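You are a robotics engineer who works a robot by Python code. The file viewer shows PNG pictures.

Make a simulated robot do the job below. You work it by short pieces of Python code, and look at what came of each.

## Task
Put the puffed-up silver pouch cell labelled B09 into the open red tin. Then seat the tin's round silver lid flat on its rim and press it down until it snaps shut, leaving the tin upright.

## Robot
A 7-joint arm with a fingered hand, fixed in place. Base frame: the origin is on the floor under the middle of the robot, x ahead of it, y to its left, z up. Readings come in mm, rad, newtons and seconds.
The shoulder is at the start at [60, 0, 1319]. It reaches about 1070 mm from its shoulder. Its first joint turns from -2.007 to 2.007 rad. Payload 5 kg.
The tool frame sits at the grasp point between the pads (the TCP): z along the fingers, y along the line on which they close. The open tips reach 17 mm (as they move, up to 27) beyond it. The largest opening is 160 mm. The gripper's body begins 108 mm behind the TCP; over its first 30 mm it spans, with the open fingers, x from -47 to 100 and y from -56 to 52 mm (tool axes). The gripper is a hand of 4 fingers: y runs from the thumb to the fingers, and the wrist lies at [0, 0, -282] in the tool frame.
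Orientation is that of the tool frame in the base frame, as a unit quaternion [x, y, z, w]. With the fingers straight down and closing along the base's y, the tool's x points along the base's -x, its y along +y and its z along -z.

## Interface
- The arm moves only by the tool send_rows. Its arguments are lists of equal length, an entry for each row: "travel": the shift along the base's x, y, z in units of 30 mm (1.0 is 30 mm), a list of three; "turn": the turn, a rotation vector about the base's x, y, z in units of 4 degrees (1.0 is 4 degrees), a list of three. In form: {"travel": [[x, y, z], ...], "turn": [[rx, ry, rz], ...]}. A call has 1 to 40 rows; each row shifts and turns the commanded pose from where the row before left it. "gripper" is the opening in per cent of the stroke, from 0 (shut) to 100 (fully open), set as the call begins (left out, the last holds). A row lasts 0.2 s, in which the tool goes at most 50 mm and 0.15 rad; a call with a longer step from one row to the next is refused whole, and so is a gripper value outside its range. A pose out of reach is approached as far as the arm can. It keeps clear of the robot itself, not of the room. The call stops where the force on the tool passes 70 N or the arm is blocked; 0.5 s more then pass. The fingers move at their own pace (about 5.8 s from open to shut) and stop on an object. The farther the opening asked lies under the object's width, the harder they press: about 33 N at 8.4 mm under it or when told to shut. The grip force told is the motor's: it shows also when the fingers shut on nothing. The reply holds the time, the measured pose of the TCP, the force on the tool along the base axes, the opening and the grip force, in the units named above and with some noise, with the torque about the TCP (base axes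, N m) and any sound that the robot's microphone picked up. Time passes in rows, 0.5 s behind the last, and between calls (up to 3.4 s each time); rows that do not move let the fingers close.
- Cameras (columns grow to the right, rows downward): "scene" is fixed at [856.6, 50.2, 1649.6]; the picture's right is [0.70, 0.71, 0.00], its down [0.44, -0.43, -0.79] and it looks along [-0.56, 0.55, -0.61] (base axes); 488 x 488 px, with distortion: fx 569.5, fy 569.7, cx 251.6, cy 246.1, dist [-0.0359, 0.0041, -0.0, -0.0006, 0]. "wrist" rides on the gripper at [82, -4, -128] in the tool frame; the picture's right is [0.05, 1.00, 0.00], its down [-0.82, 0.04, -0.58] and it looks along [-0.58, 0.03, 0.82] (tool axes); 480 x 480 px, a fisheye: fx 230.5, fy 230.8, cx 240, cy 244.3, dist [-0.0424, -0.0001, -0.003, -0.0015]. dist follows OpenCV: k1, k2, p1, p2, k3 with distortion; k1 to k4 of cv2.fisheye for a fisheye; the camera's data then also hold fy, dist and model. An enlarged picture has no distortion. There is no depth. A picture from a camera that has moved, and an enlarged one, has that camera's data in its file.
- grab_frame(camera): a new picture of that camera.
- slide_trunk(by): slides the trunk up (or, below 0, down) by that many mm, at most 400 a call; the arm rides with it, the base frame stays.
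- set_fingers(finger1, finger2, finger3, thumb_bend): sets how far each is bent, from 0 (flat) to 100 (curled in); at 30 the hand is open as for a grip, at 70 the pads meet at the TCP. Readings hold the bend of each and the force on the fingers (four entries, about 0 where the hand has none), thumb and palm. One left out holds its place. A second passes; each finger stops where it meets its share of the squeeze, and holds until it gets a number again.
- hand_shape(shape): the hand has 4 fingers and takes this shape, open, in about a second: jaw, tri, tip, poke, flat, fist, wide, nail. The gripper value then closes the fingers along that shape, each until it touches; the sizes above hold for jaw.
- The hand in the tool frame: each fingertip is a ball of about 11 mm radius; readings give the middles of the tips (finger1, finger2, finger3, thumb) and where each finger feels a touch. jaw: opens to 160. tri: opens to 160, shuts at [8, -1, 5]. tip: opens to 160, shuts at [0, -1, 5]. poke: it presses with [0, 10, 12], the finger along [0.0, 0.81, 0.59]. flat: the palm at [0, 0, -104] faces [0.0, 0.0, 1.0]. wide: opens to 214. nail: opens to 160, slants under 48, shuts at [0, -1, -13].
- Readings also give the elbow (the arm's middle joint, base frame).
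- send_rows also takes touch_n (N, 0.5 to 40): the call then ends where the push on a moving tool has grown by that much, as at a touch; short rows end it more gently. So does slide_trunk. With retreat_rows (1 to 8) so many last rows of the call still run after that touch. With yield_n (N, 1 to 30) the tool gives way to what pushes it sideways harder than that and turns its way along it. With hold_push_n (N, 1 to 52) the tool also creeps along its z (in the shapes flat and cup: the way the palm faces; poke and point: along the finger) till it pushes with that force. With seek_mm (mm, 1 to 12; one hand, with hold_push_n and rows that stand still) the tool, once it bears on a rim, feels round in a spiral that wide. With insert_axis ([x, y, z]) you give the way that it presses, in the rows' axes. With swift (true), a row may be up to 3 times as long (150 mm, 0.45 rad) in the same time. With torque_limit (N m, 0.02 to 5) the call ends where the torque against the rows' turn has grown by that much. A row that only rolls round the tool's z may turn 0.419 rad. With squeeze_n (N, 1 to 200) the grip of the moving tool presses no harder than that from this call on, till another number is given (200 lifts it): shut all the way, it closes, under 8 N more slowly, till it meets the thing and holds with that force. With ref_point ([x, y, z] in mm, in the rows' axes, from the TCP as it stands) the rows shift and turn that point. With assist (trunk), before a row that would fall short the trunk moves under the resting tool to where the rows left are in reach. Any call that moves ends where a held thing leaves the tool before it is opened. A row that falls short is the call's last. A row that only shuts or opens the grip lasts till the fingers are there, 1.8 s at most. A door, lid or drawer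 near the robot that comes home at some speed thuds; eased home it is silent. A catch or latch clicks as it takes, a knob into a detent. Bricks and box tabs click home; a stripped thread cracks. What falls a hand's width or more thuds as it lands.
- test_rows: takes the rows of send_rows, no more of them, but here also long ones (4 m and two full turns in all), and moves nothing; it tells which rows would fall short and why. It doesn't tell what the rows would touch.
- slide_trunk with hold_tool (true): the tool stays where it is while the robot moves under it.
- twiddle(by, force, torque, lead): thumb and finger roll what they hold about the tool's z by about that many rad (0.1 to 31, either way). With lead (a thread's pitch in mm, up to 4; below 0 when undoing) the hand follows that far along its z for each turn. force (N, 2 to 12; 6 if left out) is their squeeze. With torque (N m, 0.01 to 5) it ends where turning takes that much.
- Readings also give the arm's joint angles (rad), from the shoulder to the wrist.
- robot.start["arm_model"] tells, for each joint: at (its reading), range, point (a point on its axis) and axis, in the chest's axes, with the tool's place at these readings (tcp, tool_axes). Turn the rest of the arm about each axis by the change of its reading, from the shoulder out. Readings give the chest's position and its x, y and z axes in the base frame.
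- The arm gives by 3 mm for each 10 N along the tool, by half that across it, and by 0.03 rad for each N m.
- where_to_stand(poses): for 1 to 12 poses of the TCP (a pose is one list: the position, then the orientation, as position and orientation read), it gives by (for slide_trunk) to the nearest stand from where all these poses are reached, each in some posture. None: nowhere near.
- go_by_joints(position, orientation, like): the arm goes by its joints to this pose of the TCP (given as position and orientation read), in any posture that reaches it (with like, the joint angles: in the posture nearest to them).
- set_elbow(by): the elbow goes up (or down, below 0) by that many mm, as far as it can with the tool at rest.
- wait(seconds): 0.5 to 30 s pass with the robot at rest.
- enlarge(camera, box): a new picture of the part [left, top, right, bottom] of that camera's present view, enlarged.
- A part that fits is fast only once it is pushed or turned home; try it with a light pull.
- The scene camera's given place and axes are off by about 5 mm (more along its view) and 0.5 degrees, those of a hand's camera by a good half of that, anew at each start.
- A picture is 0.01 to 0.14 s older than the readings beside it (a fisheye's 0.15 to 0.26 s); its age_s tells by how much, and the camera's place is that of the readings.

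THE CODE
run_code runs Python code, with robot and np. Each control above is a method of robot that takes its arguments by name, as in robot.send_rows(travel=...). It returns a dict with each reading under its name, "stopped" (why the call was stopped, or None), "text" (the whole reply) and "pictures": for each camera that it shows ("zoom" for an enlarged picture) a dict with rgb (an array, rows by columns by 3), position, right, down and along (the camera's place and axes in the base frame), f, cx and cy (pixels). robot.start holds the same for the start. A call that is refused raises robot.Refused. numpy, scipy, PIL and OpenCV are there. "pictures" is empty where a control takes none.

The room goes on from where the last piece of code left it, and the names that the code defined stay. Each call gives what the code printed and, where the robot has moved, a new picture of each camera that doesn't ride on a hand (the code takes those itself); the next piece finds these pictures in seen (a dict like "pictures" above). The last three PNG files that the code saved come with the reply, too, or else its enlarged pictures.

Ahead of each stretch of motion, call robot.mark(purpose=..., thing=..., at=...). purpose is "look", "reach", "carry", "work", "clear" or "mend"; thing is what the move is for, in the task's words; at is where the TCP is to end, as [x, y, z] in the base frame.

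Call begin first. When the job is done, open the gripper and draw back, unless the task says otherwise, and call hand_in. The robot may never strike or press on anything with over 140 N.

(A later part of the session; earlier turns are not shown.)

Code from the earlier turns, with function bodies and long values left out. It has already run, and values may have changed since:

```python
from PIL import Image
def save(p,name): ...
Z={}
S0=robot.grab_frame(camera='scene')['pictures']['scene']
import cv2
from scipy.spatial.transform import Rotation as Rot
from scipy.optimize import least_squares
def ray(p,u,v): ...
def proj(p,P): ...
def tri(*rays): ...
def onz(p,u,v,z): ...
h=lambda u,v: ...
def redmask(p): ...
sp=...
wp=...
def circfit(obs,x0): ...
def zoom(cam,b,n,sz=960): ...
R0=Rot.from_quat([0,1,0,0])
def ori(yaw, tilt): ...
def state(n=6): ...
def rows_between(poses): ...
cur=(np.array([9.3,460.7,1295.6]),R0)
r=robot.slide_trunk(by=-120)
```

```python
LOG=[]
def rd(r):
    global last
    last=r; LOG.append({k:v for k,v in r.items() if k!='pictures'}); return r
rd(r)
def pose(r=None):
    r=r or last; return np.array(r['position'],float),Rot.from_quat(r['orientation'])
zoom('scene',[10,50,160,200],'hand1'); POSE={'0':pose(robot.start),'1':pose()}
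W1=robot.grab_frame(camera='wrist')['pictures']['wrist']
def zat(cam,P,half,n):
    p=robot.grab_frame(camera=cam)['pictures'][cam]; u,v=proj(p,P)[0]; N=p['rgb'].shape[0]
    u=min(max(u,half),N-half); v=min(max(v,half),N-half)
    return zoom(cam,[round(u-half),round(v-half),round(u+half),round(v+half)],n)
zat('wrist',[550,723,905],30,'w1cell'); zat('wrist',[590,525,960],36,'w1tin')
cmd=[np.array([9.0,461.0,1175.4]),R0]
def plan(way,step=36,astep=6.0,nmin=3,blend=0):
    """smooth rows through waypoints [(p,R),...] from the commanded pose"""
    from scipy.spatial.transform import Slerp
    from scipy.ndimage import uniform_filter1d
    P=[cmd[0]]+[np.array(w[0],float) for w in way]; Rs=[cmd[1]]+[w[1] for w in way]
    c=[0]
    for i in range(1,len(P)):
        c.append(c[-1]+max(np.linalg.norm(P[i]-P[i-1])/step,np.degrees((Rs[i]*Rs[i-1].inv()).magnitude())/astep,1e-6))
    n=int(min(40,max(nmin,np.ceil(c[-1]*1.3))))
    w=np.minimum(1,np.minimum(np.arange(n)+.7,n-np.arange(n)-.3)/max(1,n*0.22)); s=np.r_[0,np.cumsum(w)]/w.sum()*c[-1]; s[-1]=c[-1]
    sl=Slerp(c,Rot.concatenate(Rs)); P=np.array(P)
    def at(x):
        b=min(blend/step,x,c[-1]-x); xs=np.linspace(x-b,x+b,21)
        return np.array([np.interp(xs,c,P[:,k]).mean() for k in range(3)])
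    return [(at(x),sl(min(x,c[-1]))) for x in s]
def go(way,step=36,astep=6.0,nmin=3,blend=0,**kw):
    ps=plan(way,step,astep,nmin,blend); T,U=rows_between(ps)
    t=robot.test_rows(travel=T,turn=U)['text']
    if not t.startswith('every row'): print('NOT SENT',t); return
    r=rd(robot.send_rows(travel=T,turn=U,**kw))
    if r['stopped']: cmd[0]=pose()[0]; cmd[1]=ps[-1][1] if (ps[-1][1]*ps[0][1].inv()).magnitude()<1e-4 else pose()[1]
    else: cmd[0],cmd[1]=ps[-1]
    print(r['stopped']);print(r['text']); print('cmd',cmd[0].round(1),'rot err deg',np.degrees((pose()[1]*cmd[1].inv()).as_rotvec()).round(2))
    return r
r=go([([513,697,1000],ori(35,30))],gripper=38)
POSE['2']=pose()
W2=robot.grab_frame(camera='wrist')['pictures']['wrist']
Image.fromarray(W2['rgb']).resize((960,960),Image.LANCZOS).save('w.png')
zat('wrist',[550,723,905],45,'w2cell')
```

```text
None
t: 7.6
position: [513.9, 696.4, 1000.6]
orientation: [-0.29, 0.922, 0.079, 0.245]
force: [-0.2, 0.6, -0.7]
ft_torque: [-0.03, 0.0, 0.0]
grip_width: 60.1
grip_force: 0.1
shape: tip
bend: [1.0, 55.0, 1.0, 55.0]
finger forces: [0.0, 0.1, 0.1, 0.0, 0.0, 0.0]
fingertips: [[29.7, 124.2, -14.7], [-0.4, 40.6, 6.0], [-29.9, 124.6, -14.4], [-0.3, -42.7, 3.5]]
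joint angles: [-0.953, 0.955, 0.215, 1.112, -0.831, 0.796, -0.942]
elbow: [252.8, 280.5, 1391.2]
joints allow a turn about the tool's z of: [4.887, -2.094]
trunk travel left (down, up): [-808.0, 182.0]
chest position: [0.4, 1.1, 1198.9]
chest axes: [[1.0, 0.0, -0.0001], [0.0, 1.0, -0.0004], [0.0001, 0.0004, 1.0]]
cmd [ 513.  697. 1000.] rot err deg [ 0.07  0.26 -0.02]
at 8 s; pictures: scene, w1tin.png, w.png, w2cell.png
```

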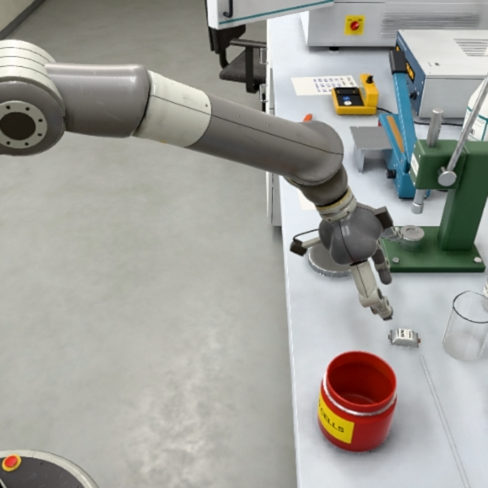

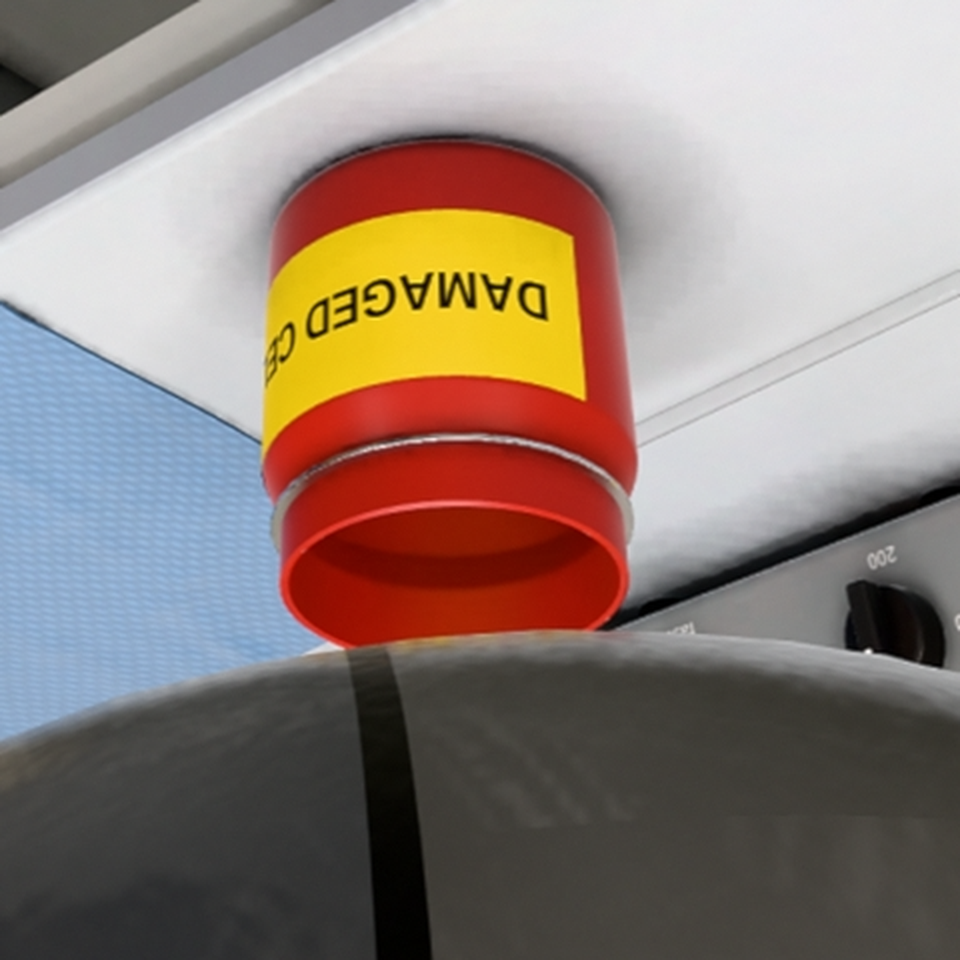

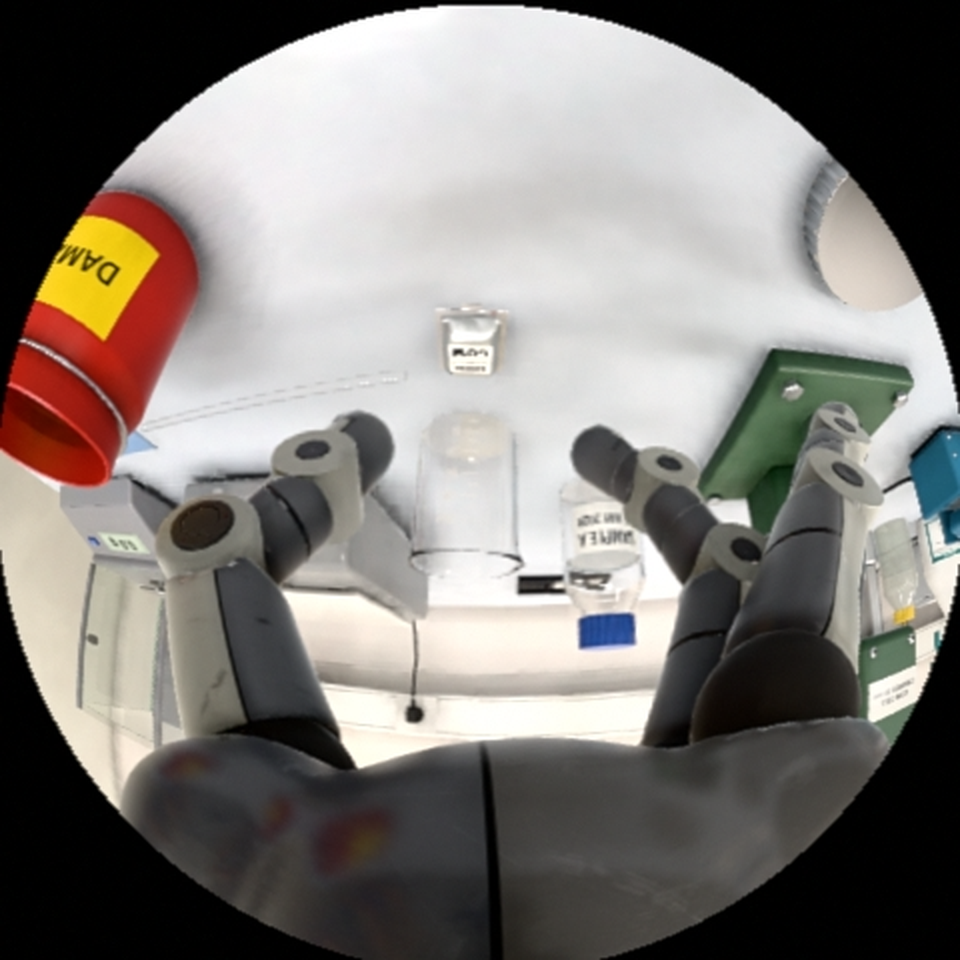

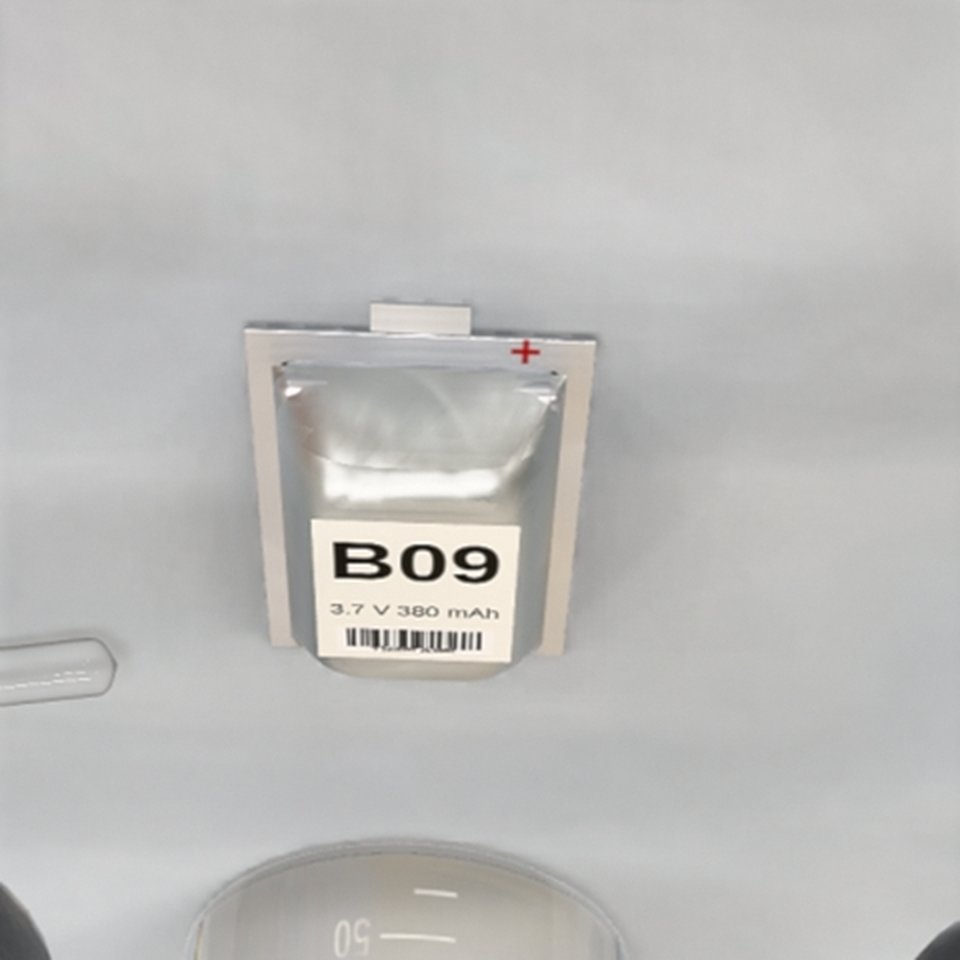

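```python
zoom('scene',[345,250,435,340],'hand2')
zoom('wrist',[150,150,330,330],'w2tips')
zoom('wrist',[370,165,460,255],'w2press')
def show(n,pts=None,out=None,cam=None):
    z=Z[n]; im=np.array(Image.fromarray(z['rgb']).resize((z['rgb'].shape[1]*2,z['rgb'].shape[0]*2),Image.LANCZOS))
    if pts is not None:
        for u,v in proj(cam or z,np.array(pts,float)):
            cv2.circle(im,(int(round(u*2+.5)),int(round(v*2+.5))),2,(0,255,0),-1)
    Image.fromarray(im).save((out or n)+'.png')
def ballpts(C,rad,cam):
    d=C-cam['position']; d/=np.linalg.norm(d); a=np.cross(d,[0,0,1]); a/=np.linalg.norm(a); b=np.cross(d,a)
    return [C+rad*(np.cos(t)*a+np.sin(t)*b) for t in np.linspace(0,2*np.pi,24,endpoint=False)]+[C]
p,R=pose()
tips=[p+R.apply(t) for t in last['fingertips']]
for n in ['hand2','w2tips']:
    show(n,sum([ballpts(t,11,Z[n]) for t in tips],[]))
for nm,a,b,c in [('plus',(162.5,210.5),(298,264),(525,351)),('c1',(160,284),(196,297),(244,329)),('c2',(159,193),(321,248),(596,343)),('c3',(327,212),(388,349),(563,655)),('l1',(211,187),(326,324),(521,526)),('l2',(288,195),(359,369),(511,661))]:
    print(nm,tri(ray(Z['cell'],*a),ray(Z['w2cell'],*h(*c))),tri(ray(Z['wcell'],*h(*b)),ray(Z['w2cell'],*h(*c))))
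for n in ['w2cell','w2tips','w2press']:
    z=Z[n]; print(R.inv().apply(z['position']-p).round(1),R.inv().apply(z['along']).round(4),R.inv().apply(z['right']).round(4))
```

```text
plus (array([528.1, 714.1, 909.3]), [4.8, 4.8]) (array([547.4, 725. , 876.5]), [2.5, 2.5])
c1 (array([543.5, 690.9, 908.5]), [4.2, 4.2]) (array([578., 705., 862.]), [1.8, 1.8])
c2 (array([523.3, 719.2, 909. ]), [5.0, 5.0]) (array([541.4, 730.4, 876.1]), [2.8, 2.8])
c3 (array([562.3, 748.6, 907.4]), [5.5, 5.5]) (array([574.9, 754.8, 884.9]), [3.9, 3.9])
l1 (array([537.8, 721.9, 920.1]), [4.9, 4.9]) (array([554.7, 730.8, 892.6]), [3.3, 3.3])
l2 (array([555.4, 735.1, 919.5]), [5.3, 5.3]) (array([569.8, 742.3, 896.1]), [3.6, 3.6])
[  81.    -5.  -125.9] [-0.5751  0.0284  0.8177] [0.0528 0.9987 0.0024]
[  81.    -5.  -125.9] [-0.5751  0.0284  0.8177] [0.0528 0.9987 0.0024]
[  81.    -5.  -125.9] [-0.5751  0.0284  0.8177] [0.0528 0.9987 0.0024]
at 8 s; pictures: w2press.png, hand2.png, w2tips.png
```

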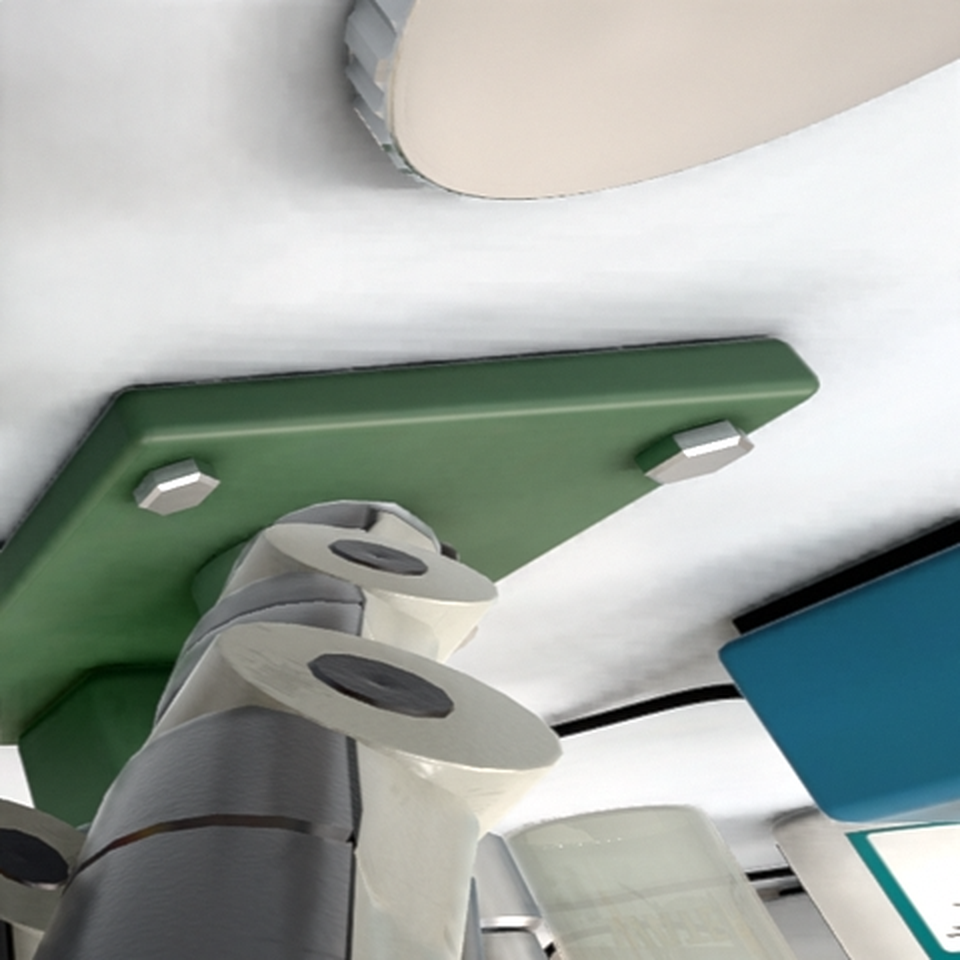

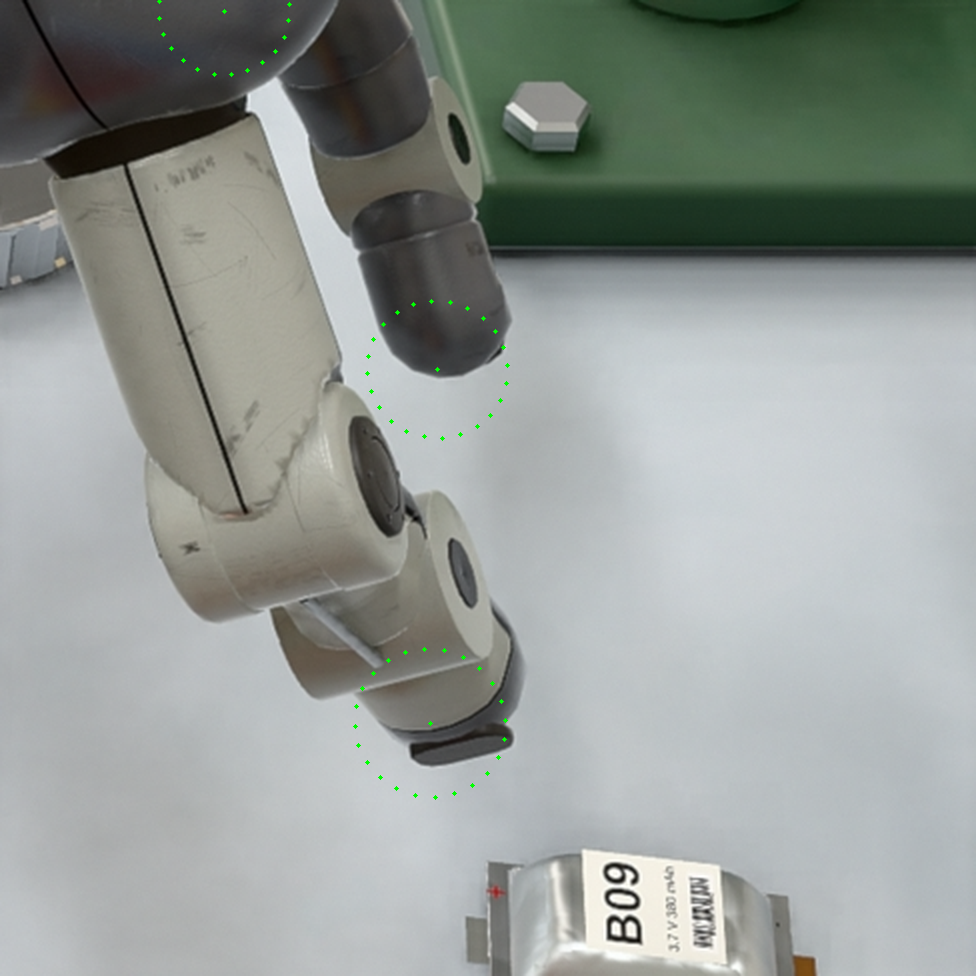

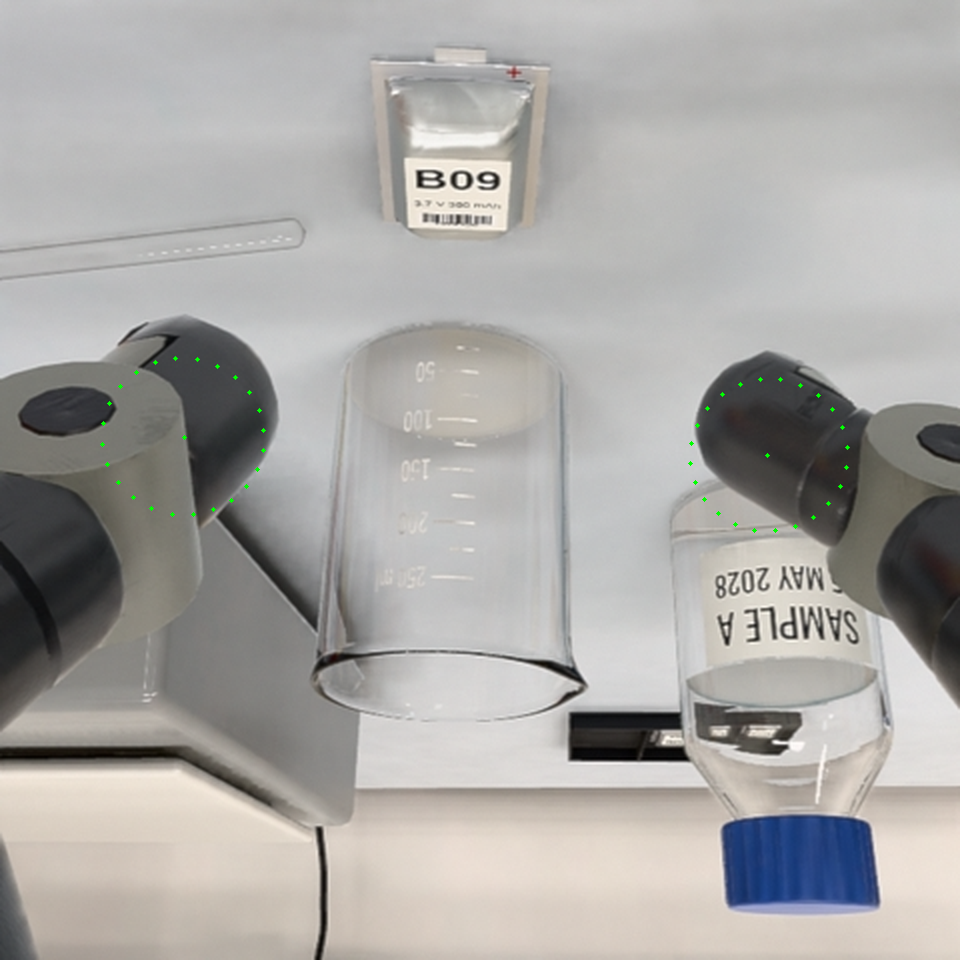

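```python
zoom('scene',[372,200,452,280],'spress')
zoom('wrist',[20,95,110,185],'w2tin')
p1,R1=POSE['1']
show('hand1',sum([ballpts(p1+R1.apply(t),11,Z['hand1']) for t in LOG[0]['fingertips']],[]))
```

```text
at 8 s; pictures: spress.png, w2tin.png, hand1.png
```

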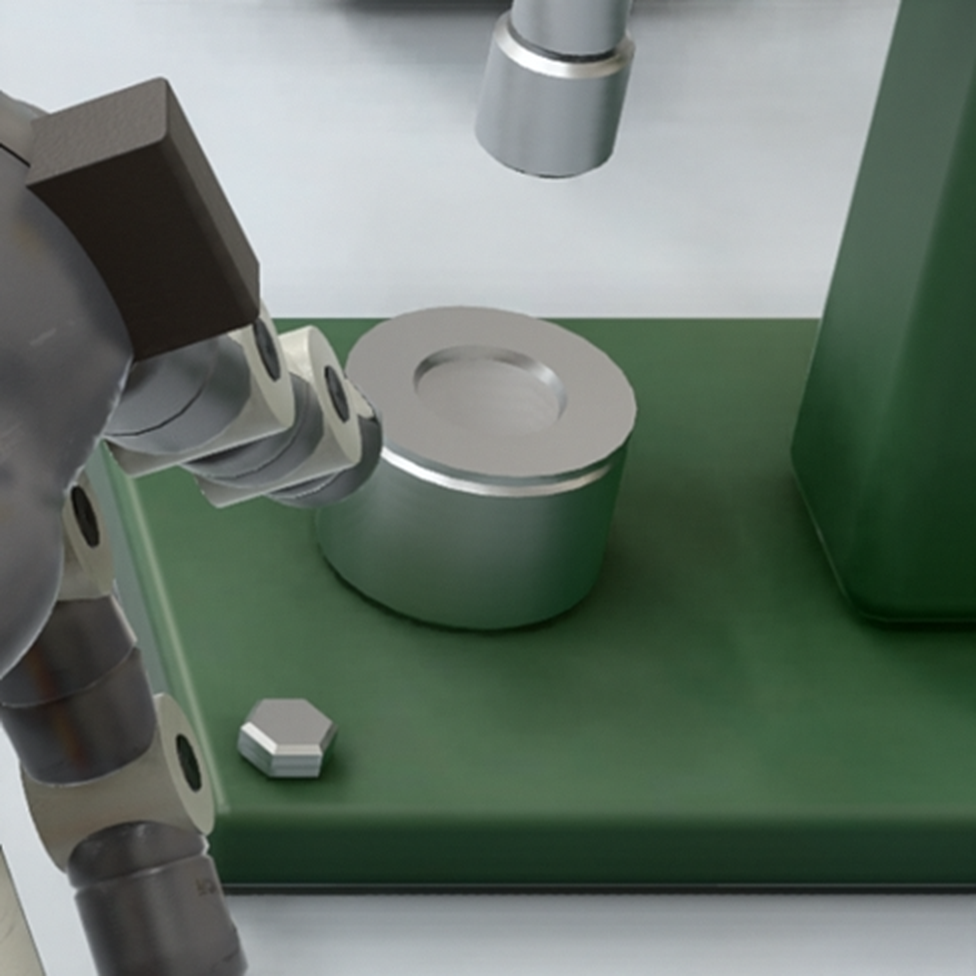

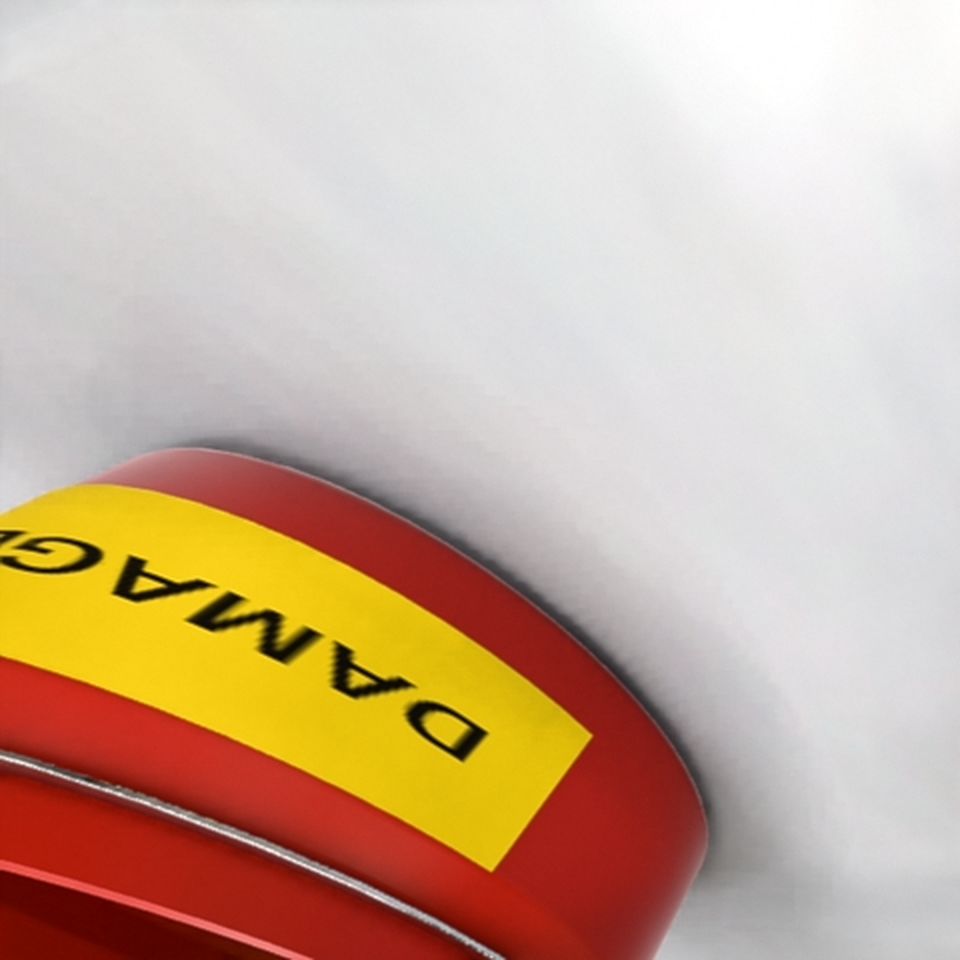

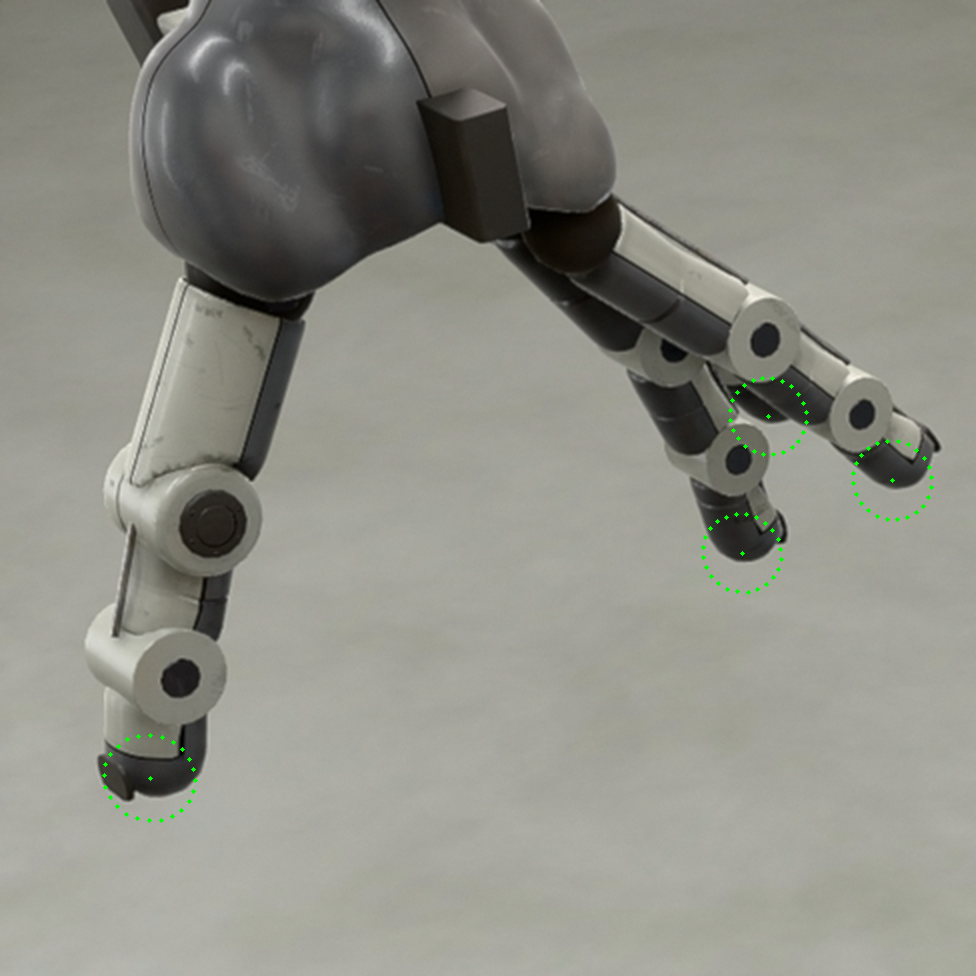

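View /workdir/runs/start0/w1cell.png

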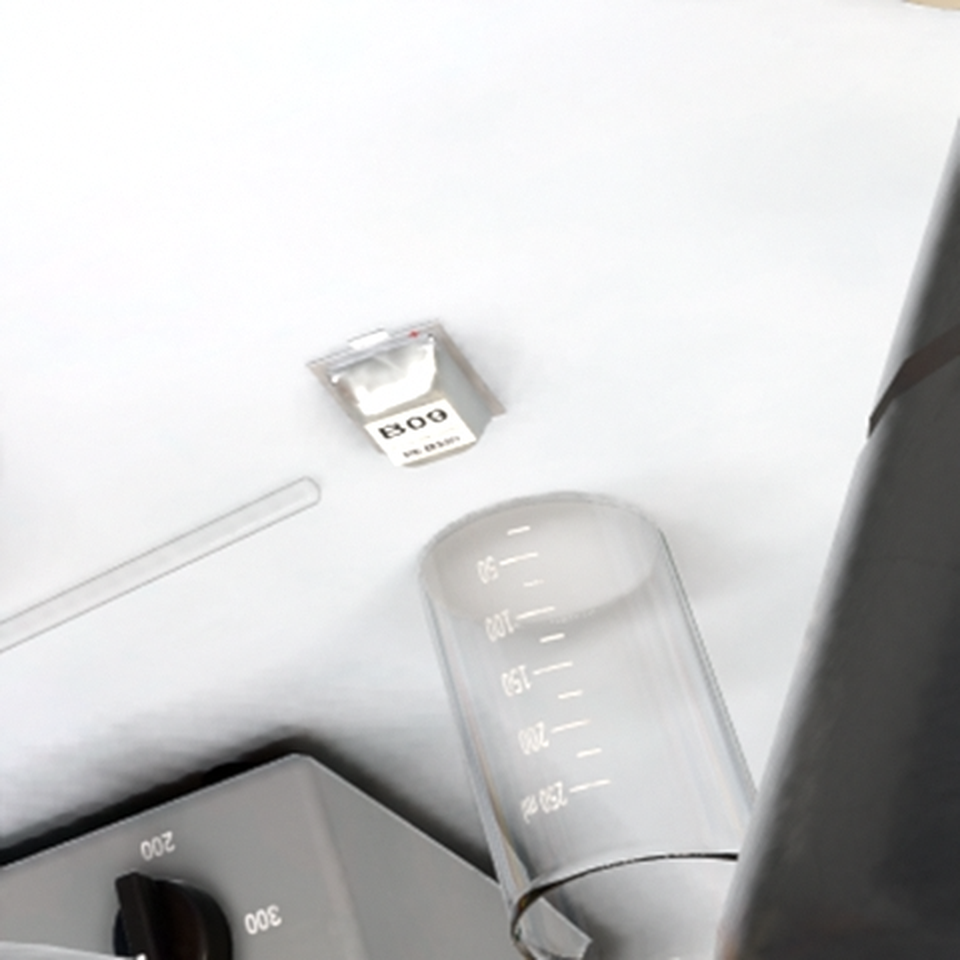

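```python
PID={n:'S' for n in ['cell','tin','lid','hand0','hand1','hand2','spress']}
PID.update(wcell='0',wtin='0',wall='0',w1cell='1',w1tin='1',w2cell='2',w2tips='2',w2press='2',w2tin='2')
H=lambda u,v:(2*u+.5,2*v+.5)
PTS={'plus':dict(cell=H(162.5,210.5),wcell=(298,264),w1cell=(414,334),w2cell=(525,351)),
'c1':dict(cell=H(160,284),wcell=(196,297),w1cell=(305,362),w2cell=(244,329)),
'c2':dict(cell=H(159,193),wcell=(321,248),w1cell=(438,320),w2cell=(596,343)),
'c3':dict(cell=H(327,212),wcell=(388,349),w1cell=(508,413),w2cell=(563,655)),
'l1':dict(cell=H(211,187),wcell=(326,324),w1cell=(443,398),w2cell=(521,526)),
'l2':dict(cell=H(288,195),wcell=(359,369),w1cell=(477,440),w2cell=(511,661)),
'bolt':dict(spress=(289,721),hand2=(547,101),w2press=(179,493)),
'ta':dict(wtin=(621,271),w1tin=(573,237),w2tin=(593,735)),
'tb':dict(wtin=(636,448),w1tin=(586,402),w2tin=(493,872)),
'b250':dict(wcell=(484,682),w1cell=(609,782),w2tips=(473,577)),
'b50':dict(wcell=(422,491),w1cell=(538,554),w2tips=(477,372),w2cell=(456,940))}
J=dict(f1=[30,90.3,6.4],f2=[0,90.3,6.4],f3=[-30,90.3,6.4],th=[0,-92.8,4.4])
BALL=[('hand0','0',J['th'],(108,682)),('hand0','0',J['f3'],(866,504)),('hand0','0',J['f2'],(799,472)),('hand0','0',J['f1'],(730,442)),
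('hand1','1',J['th'],(155,747)),('hand1','1',J['f2'],(745,520)),('hand1','1',[-30,124.6,-15],(898,447)),
('hand2','2',[0,40.6,6],(441,307)),('hand2','2',[0,-42.7,3.8],(444,664)),('spress','2',[-30,124.6,-15],(311,434)),
('w2tips','2',[0,40.6,6],(773,428)),('w2tips','2',[0,-42.7,3.8],(189,403))]
CIRC={'rim':dict(x0=[590,525,1004,49],obs=dict(tin=[H(*q) for q in sp],wtin=[H(*q) for q in wp],w1tin=[(280,580),(300,543),(370,510),(455,500),(540,511),(605,543),(628,580),(610,617),(300,622)])),
'lid':dict(x0=[323,812,915,52],obs=dict(lid=[H(*q) for q in [(89,222),(105,180),(150,148),(225,134),(300,145),(365,181),(401,243),(385,285),(330,318),(260,330),(190,320),(125,286),(97,252)]],w2press=[(415,0),(392,60),(386,120),(410,168),(460,193),(520,199),(620,186),(760,144),(900,88)]))}
CAL={}
def corr(n,pid=None,cal=None):
    cal=cal or CAL; z=Z[n] if isinstance(n,str) else n; pid=pid or PID[n]
    M=np.stack([z['right'],z['down'],z['along']],1); o=np.array(z['position'],float)
    c=cal['S'] if pid=='S' else cal['W']
    o=o+M@c[:3]; M=M@Rot.from_rotvec(np.radians(c[3:])).as_matrix()
    if pid!='S' and pid in cal:
        e=cal[pid]; E=Rot.from_rotvec(np.radians(e[3:])).as_matrix(); p=POSE[pid][0]
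        o=p+e[:3]+E@(o-p); M=E@M
    q=dict(z); q.update(position=o,right=M[:,0],down=M[:,1],along=M[:,2]); return q
def tool(pid,t,cal=None):
    cal=cal or CAL; p,R=POSE[pid]; e=cal.get(pid,np.zeros(6))
    return p+e[:3]+(Rot.from_rotvec(np.radians(e[3:]))*R).apply(t)
def BA(verbose=True):
    ids=['S','W']+list(POSE); pn=list(PTS); cn=list(CIRC)
    x0=np.r_[np.zeros(6*len(ids)),np.concatenate([tri(*[ray(Z[n],*h(*uv)) for n,uv in PTS[k].items()])[0] for k in pn]),np.concatenate([CIRC[k]['x0'] for k in cn])]
    def unpack(x):
        cal={k:x[6*i:6*i+6] for i,k in enumerate(ids)}; a=6*len(ids)
        X={k:x[a+3*i:a+3*i+3] for i,k in enumerate(pn)}; a+=3*len(pn)
        return cal,X,{k:x[a+4*i:a+4*i+4] for i,k in enumerate(cn)}
    def res(x,rep=False):
        cal,X,C=unpack(x); cams={n:corr(n,cal=cal) for n in PID}; out=[]
        out+=list(cal['S']/[4,4,7,.4,.4,.4])+list(cal['W']/[2.5,2.5,4,.25,.25,.25])
        for k in POSE: out+=list(cal[k]/[.5,.5,.5,.08,.08,.08])
        def off(c,P,uv):
            o,d=ray(c,*h(*uv)); e=(P-o)-d*((P-o)@d); a=np.cross(c['down'],d); a/=np.linalg.norm(a)
            return np.array([e@a,e@np.cross(d,a)]),np.linalg.norm(P-o)
        for k in pn:
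            for n,uv in PTS[k].items():
                e,D=off(cams[n],X[k],uv); out+=list(e/(0.15+D/cams[n]['f']*0.7))
                if rep and np.abs(e).max()>.7: print(k,n,e.round(1))
        for n,pid,t,uv in BALL:
            e,D=off(cams[n],tool(pid,t,cal),uv); out+=list(e/0.6)
            if rep: print('ball',n,e.round(1))
        for k in cn:
            for n,pts in CIRC[k]['obs'].items():
                e=np.array([np.linalg.norm(onz(cams[n],*h(*uv),C[k][2])[:2]-C[k][:2])-C[k][3] for uv in pts]); out+=list(e/0.7)
                if rep: print(k,n,e.round(1))
        return np.array(out)
    s=least_squares(res,x0); cal,X,C=unpack(s.x); CAL.update(cal)
    sd=unpack(np.sqrt(np.diag(np.linalg.inv(s.jac.T@s.jac))))
    res(s.x,verbose); print('cost',s.cost)
    for k in cal: print(k,cal[k].round(2))
    for k in X: print(k,X[k].round(1),sd[1][k].round(1))
    for k in C: print(k,C[k].round(1),sd[2][k].round(1))
    return X,C
X,C=BA()
```

```text
c3 wcell [0.7 0.2]
ball hand0 [-0.1 -0.6]
ball hand0 [ 0.4 -0.1]
ball hand0 [-0.1 -0.1]
ball hand0 [ 0.4 -0.3]
ball hand1 [-0.  -0.4]
ball hand1 [0.1 0.9]
ball hand1 [-0.5  0.8]
ball hand2 [0.2 0.8]
ball hand2 [-1.   0.4]
ball spress [-0.6 -0. ]
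ball w2tips [-1.   0.3]
ball w2tips [1.2 1.3]
rim tin [ 0.1  0.   0.1 -0.  -1.4 -1.8 -1.2 -0.2  0.6  1.  -0.3 -1.5 -1.5 -0.8]
rim wtin [ 0.1  0.9  1.1  0.6  0.1  0.3  0.5  0.9  1.6  0.9 -0.3 -0.8]
rim w1tin [ 0.1  0.7  0.5  0.  -0.5 -0.8  0.3  0.5  0.3]
lid lid [ 0.1 -0.2 -0.  -0.1 -0.1 -0.7  0.5  0.5 -0.4  0.1  0.3  0.1 -0. ]
lid w2press [-0.1 -0.1 -0.1 -0.2 -0.2 -0.1  0.   0.1  0.7]
cost 55.37696120173831
S [-2.42 -3.73 -1.32 -0.72  0.03  0.19]
W [-0.51  2.34 -3.97 -0.39 -0.11  0.02]
0 [ 0.34 -0.27  0.03  0.1  -0.13  0.06]
1 [ 0.13  0.38  0.42 -0.01  0.06 -0.06]
2 [-0.42 -0.1  -0.5  -0.04  0.02 -0.01]
plus [531.9 713.5 902.6] [0.7 0.7 0.8]
c1 [547.8 689.3 902.1] [0.7 0.7 0.8]
c2 [526.9 719.  901.8] [0.7 0.7 0.8]
c3 [566.3 747.3 902.4] [0.7 0.8 0.8]
l1 [541.6 720.8 914.6] [0.7 0.7 0.8]
l2 [559.3 733.8 914.8] [0.7 0.8 0.8]
bolt [434.1 866.5 924.8] [0.8 1.5 1.3]
ta [555.6 552.1 929.3] [1.7 0.8 1.5]
tb [555.9 552.2 979.2] [1.6 0.7 1.3]
b250 [606.8 762.1 977.9] [2.3 1.5 1.4]
b50 [606.6 761.9 918.5] [2.2 1.5 1.7]
rim [ 598.1  516.6 1010.8   49. ] [0.7 0.7 0.8 0.1]
lid [332.3 798.5 914.8  51.7] [0.9 1.5 1.4 0.3]
at 8 s; pictures: none, as the robot has not moved
```

```python
robot.mark(purpose='reach',thing='pouch cell B09',at=[554,718,918])
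r=go([([554.2,718.0,918.0],ori(35.3,30))],step=12,gripper=29,touch_n=3)
POSE['3']=pose()
zoom('wrist',[165,165,315,315],'w3'); PID['w3']='3'
zoom('scene',[360,280,450,370],'s3'); PID['s3']='S'
```

```text
stopped in row 11: the force on the tool changed by as much as was asked; the commanded pose now lies on the row's line, as far along as the tool got
t: 12.2
position: [552.6, 716.3, 920.7]
orientation: [-0.29, 0.922, 0.079, 0.246]
force: [-1.2, 0.7, -0.1]
ft_torque: [0.0, 0.0, 0.04]
grip_width: 46.5
grip_force: 0.0
shape: tip
bend: [2.0, 59.0, 2.0, 58.0]
finger forces: [0.1, 0.1, 0.0, 0.0, 1.0, 0.0]
fingertips: [[30.7, 123.1, -12.6], [0.0, 32.7, 6.0], [-29.7, 122.8, -13.0], [0.4, -36.0, 3.5]]
touch: [-, -, -, [7.8, -39.7, 19.5]]
joint angles: [-0.942, 1.183, 0.213, 0.878, -0.827, 0.782, -0.995]
elbow: [272.2, 308.5, 1309.6]
joints allow a turn about the tool's z of: [4.712, -2.094]
trunk travel left (down, up): [-807.0, 183.0]
chest position: [0.3, 1.0, 1198.8]
chest axes: [[1.0, 0.0, 0.0], [0.0, 1.0, -0.0003], [0.0, 0.0003, 1.0]]
stopped in row 11: the force on the tool changed by as much as was asked; the commanded pose now lies on the row's line, as far along as the tool got
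cmd [552.6 716.3 920.7] rot err deg [0. 0. 0.]
at 12 s; pictures: scene, w3.png, s3.png
```

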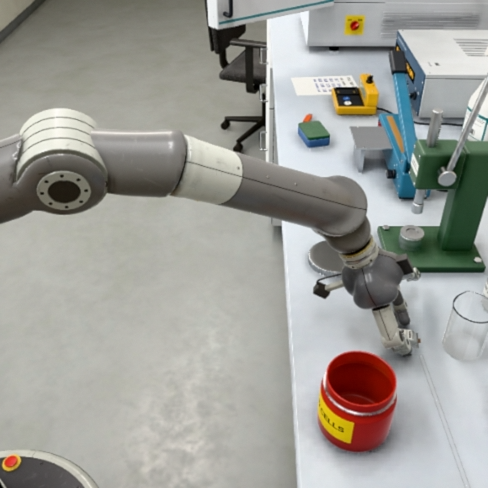

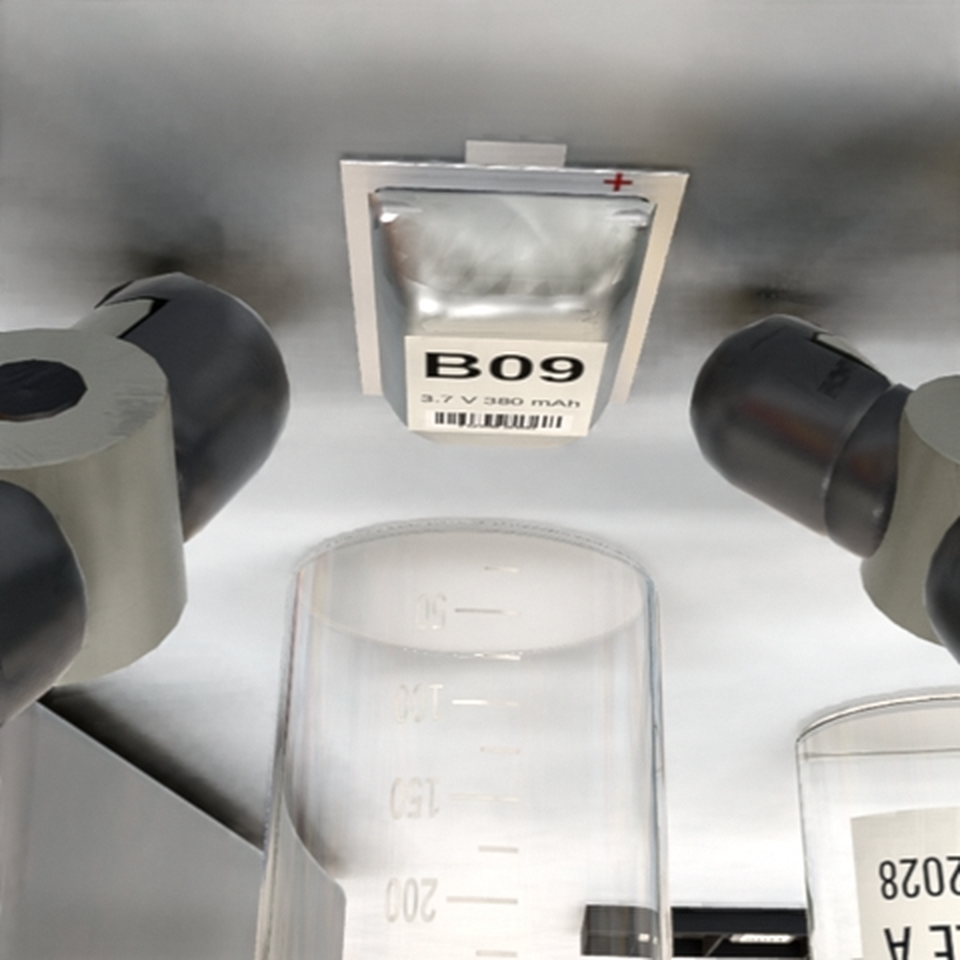

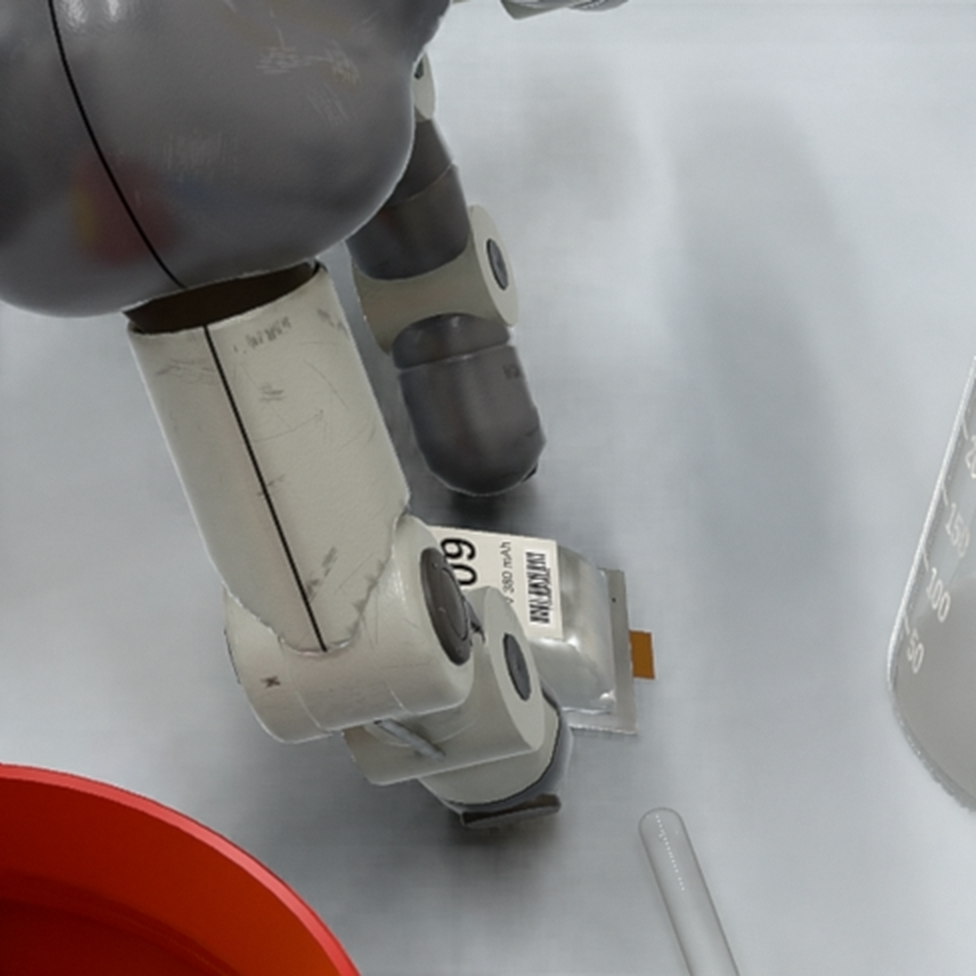

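```python
robot.mark(purpose='reach',thing='pouch cell B09',at=[554,718,921])
d=np.array([1.0,1.5,0.4])/30
r=rd(robot.send_rows(travel=[d.tolist()]+[[0,0,0]]*3,turn=[[0,0,0]]*4,gripper=0,squeeze_n=6)); print(r['text'])
cmd[0]=cmd[0]+d*30
zoom('wrist',[165,165,315,315],'w4')
```

```text
t: 13.6
position: [555.3, 716.5, 920.1]
orientation: [-0.29, 0.922, 0.079, 0.246]
force: [-0.4, 0.3, 0.4]
mean force: [0.2, 0.15, 0.08]
ft_torque: [0.01, 0.02, -0.01]
grip_width: 17.7
grip_force: 1.3
shape: tip
bend: [3.0, 65.0, 3.0, 66.0]
finger forces: [0.1, 0.8, 0.2, 0.0, 0.7, 0.1]
fingertips: [[29.6, 122.7, -11.8], [0.3, 20.2, 5.5], [-30.2, 122.0, -12.5], [-0.1, -20.7, 3.9]]
touch: [-, [2.9, 12.7, 10.8], -, [3.8, -11.0, 9.7]]
joint angles: [-0.941, 1.19, 0.216, 0.862, -0.826, 0.791, -1.005]
elbow: [272.8, 307.0, 1307.6]
joints allow a turn about the tool's z of: [4.712, -2.094]
trunk travel left (down, up): [-807.0, 183.0]
chest position: [0.4, 1.1, 1198.9]
chest axes: [[1.0, 0.0, -0.0001], [0.0, 1.0, -0.0003], [0.0001, 0.0003, 1.0]]
at 14 s; pictures: scene, w4.png
```

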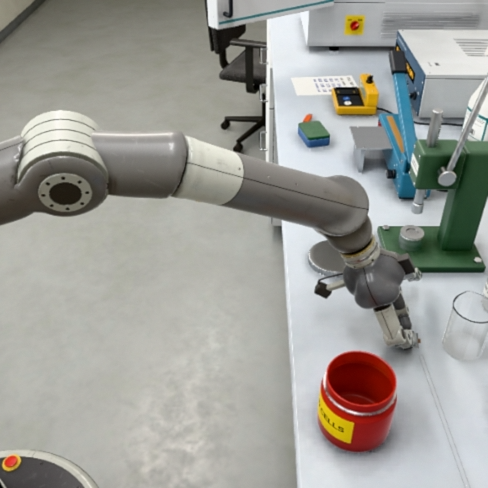

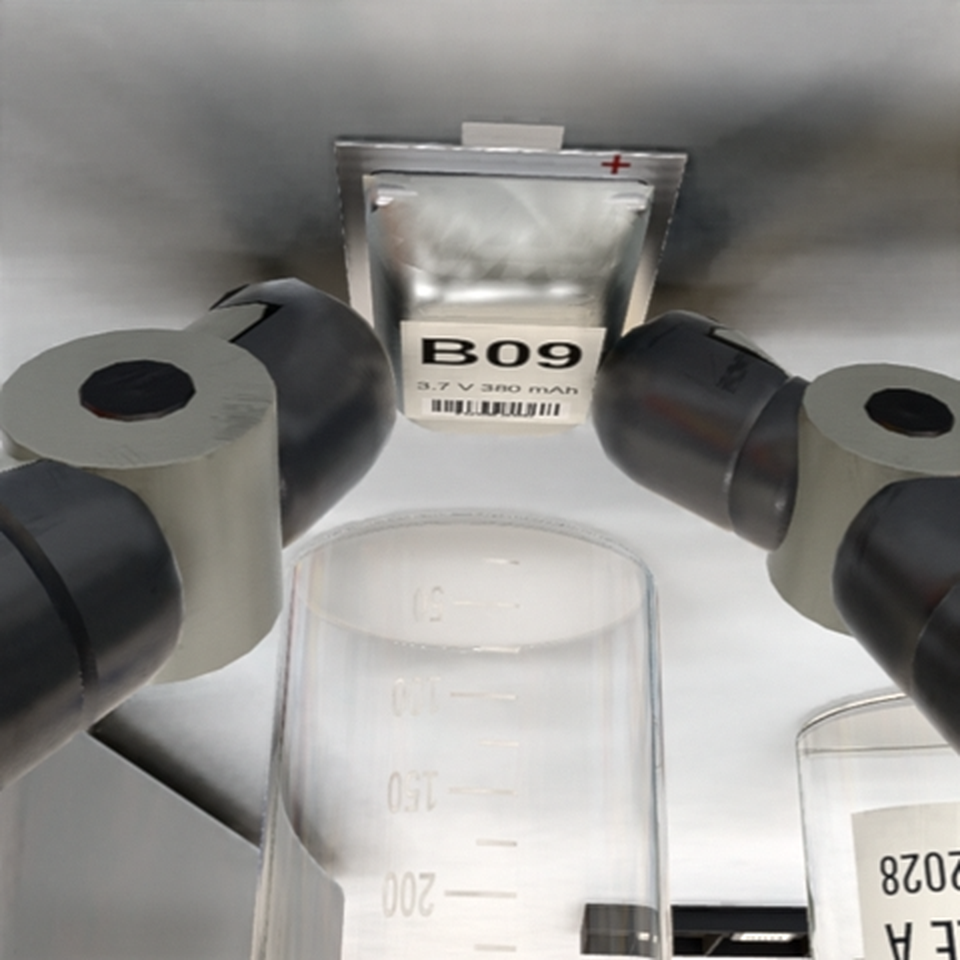

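```python
r=rd(robot.wait(seconds=0.6)); print(r['text'])
```

```text
t: 14.2
position: [555.3, 716.8, 920.5]
orientation: [-0.29, 0.922, 0.08, 0.245]
force: [-0.2, -0.2, 0.2]
mean force: [-0.04, 0.02, 0.73]
ft_torque: [0.02, 0.02, 0.02]
grip_width: 16.3
grip_force: 3.4
shape: tip
bend: [7.0, 66.0, 7.0, 66.0]
finger forces: [0.0, 2.4, 0.0, 0.0, 2.3, 0.0]
fingertips: [[29.7, 117.9, -8.7], [0.3, 19.1, 6.3], [-30.4, 118.6, -8.6], [-0.5, -21.0, 5.0]]
touch: [-, [5.6, 14.1, 14.9], -, [3.1, -11.3, 10.4]]
joint angles: [-0.941, 1.19, 0.216, 0.86, -0.826, 0.792, -1.007]
elbow: [272.8, 307.0, 1307.6]
trunk travel left (down, up): [-807.0, 183.0]
chest position: [0.3, 0.9, 1198.9]
chest axes: [[1.0, 0.0, 0.0], [0.0, 1.0, -0.0002], [0.0, 0.0002, 1.0]]
at 14 s; pictures: scene
```

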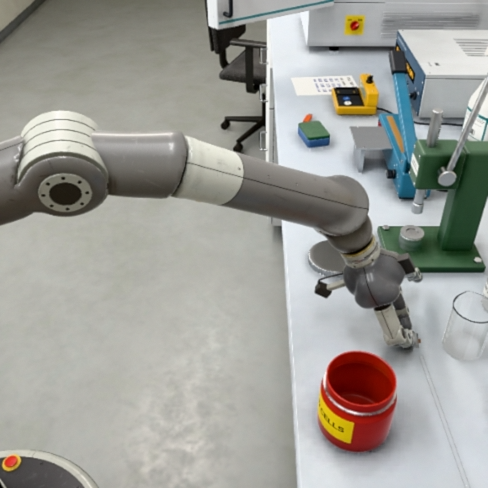

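```python
robot.mark(purpose='carry',thing='pouch cell B09',at=[598,517,985])
r=go([(cmd[0]+[0,0,18],cmd[1])],step=5)
zoom('wrist',[165,165,315,315],'w5');zoom('scene',[360,280,450,370],'s5')
```

```text
stopped in row 4: the held thing left the tool; the commanded pose is now the measured one
t: 15.4
position: [554.4, 719.0, 935.1]
orientation: [-0.291, 0.921, 0.08, 0.245]
force: [0.9, 0.4, 1.1]
ft_torque: [-0.04, 0.02, -0.01]
grip_width: 3.4
grip_force: 0.1
shape: tip
bend: [3.0, 70.0, 3.0, 69.0]
finger forces: [0.1, 0.0, 0.0, 0.0, 0.0, 0.0]
fingertips: [[30.4, 121.6, -12.8], [-0.6, 10.9, 5.9], [-30.1, 123.1, -13.7], [0.0, -14.6, 4.4]]
joint angles: [-0.941, 1.173, 0.22, 0.859, -0.824, 0.815, -1.025]
elbow: [272.8, 305.7, 1312.4]
joints allow a turn about the tool's z of: [4.712, -2.094]
trunk travel left (down, up): [-807.0, 183.0]
chest position: [0.4, 1.2, 1198.9]
chest axes: [[1.0, 0.0, -0.0001], [0.0, 1.0, -0.0004], [0.0001, 0.0004, 1.0]]
stopped in row 4: the held thing left the tool; the commanded pose is now the measured one
cmd [554.4 719.  935.1] rot err deg [0.05 0.1  0.18]
at 15 s; pictures: scene, w5.png, s5.png
```

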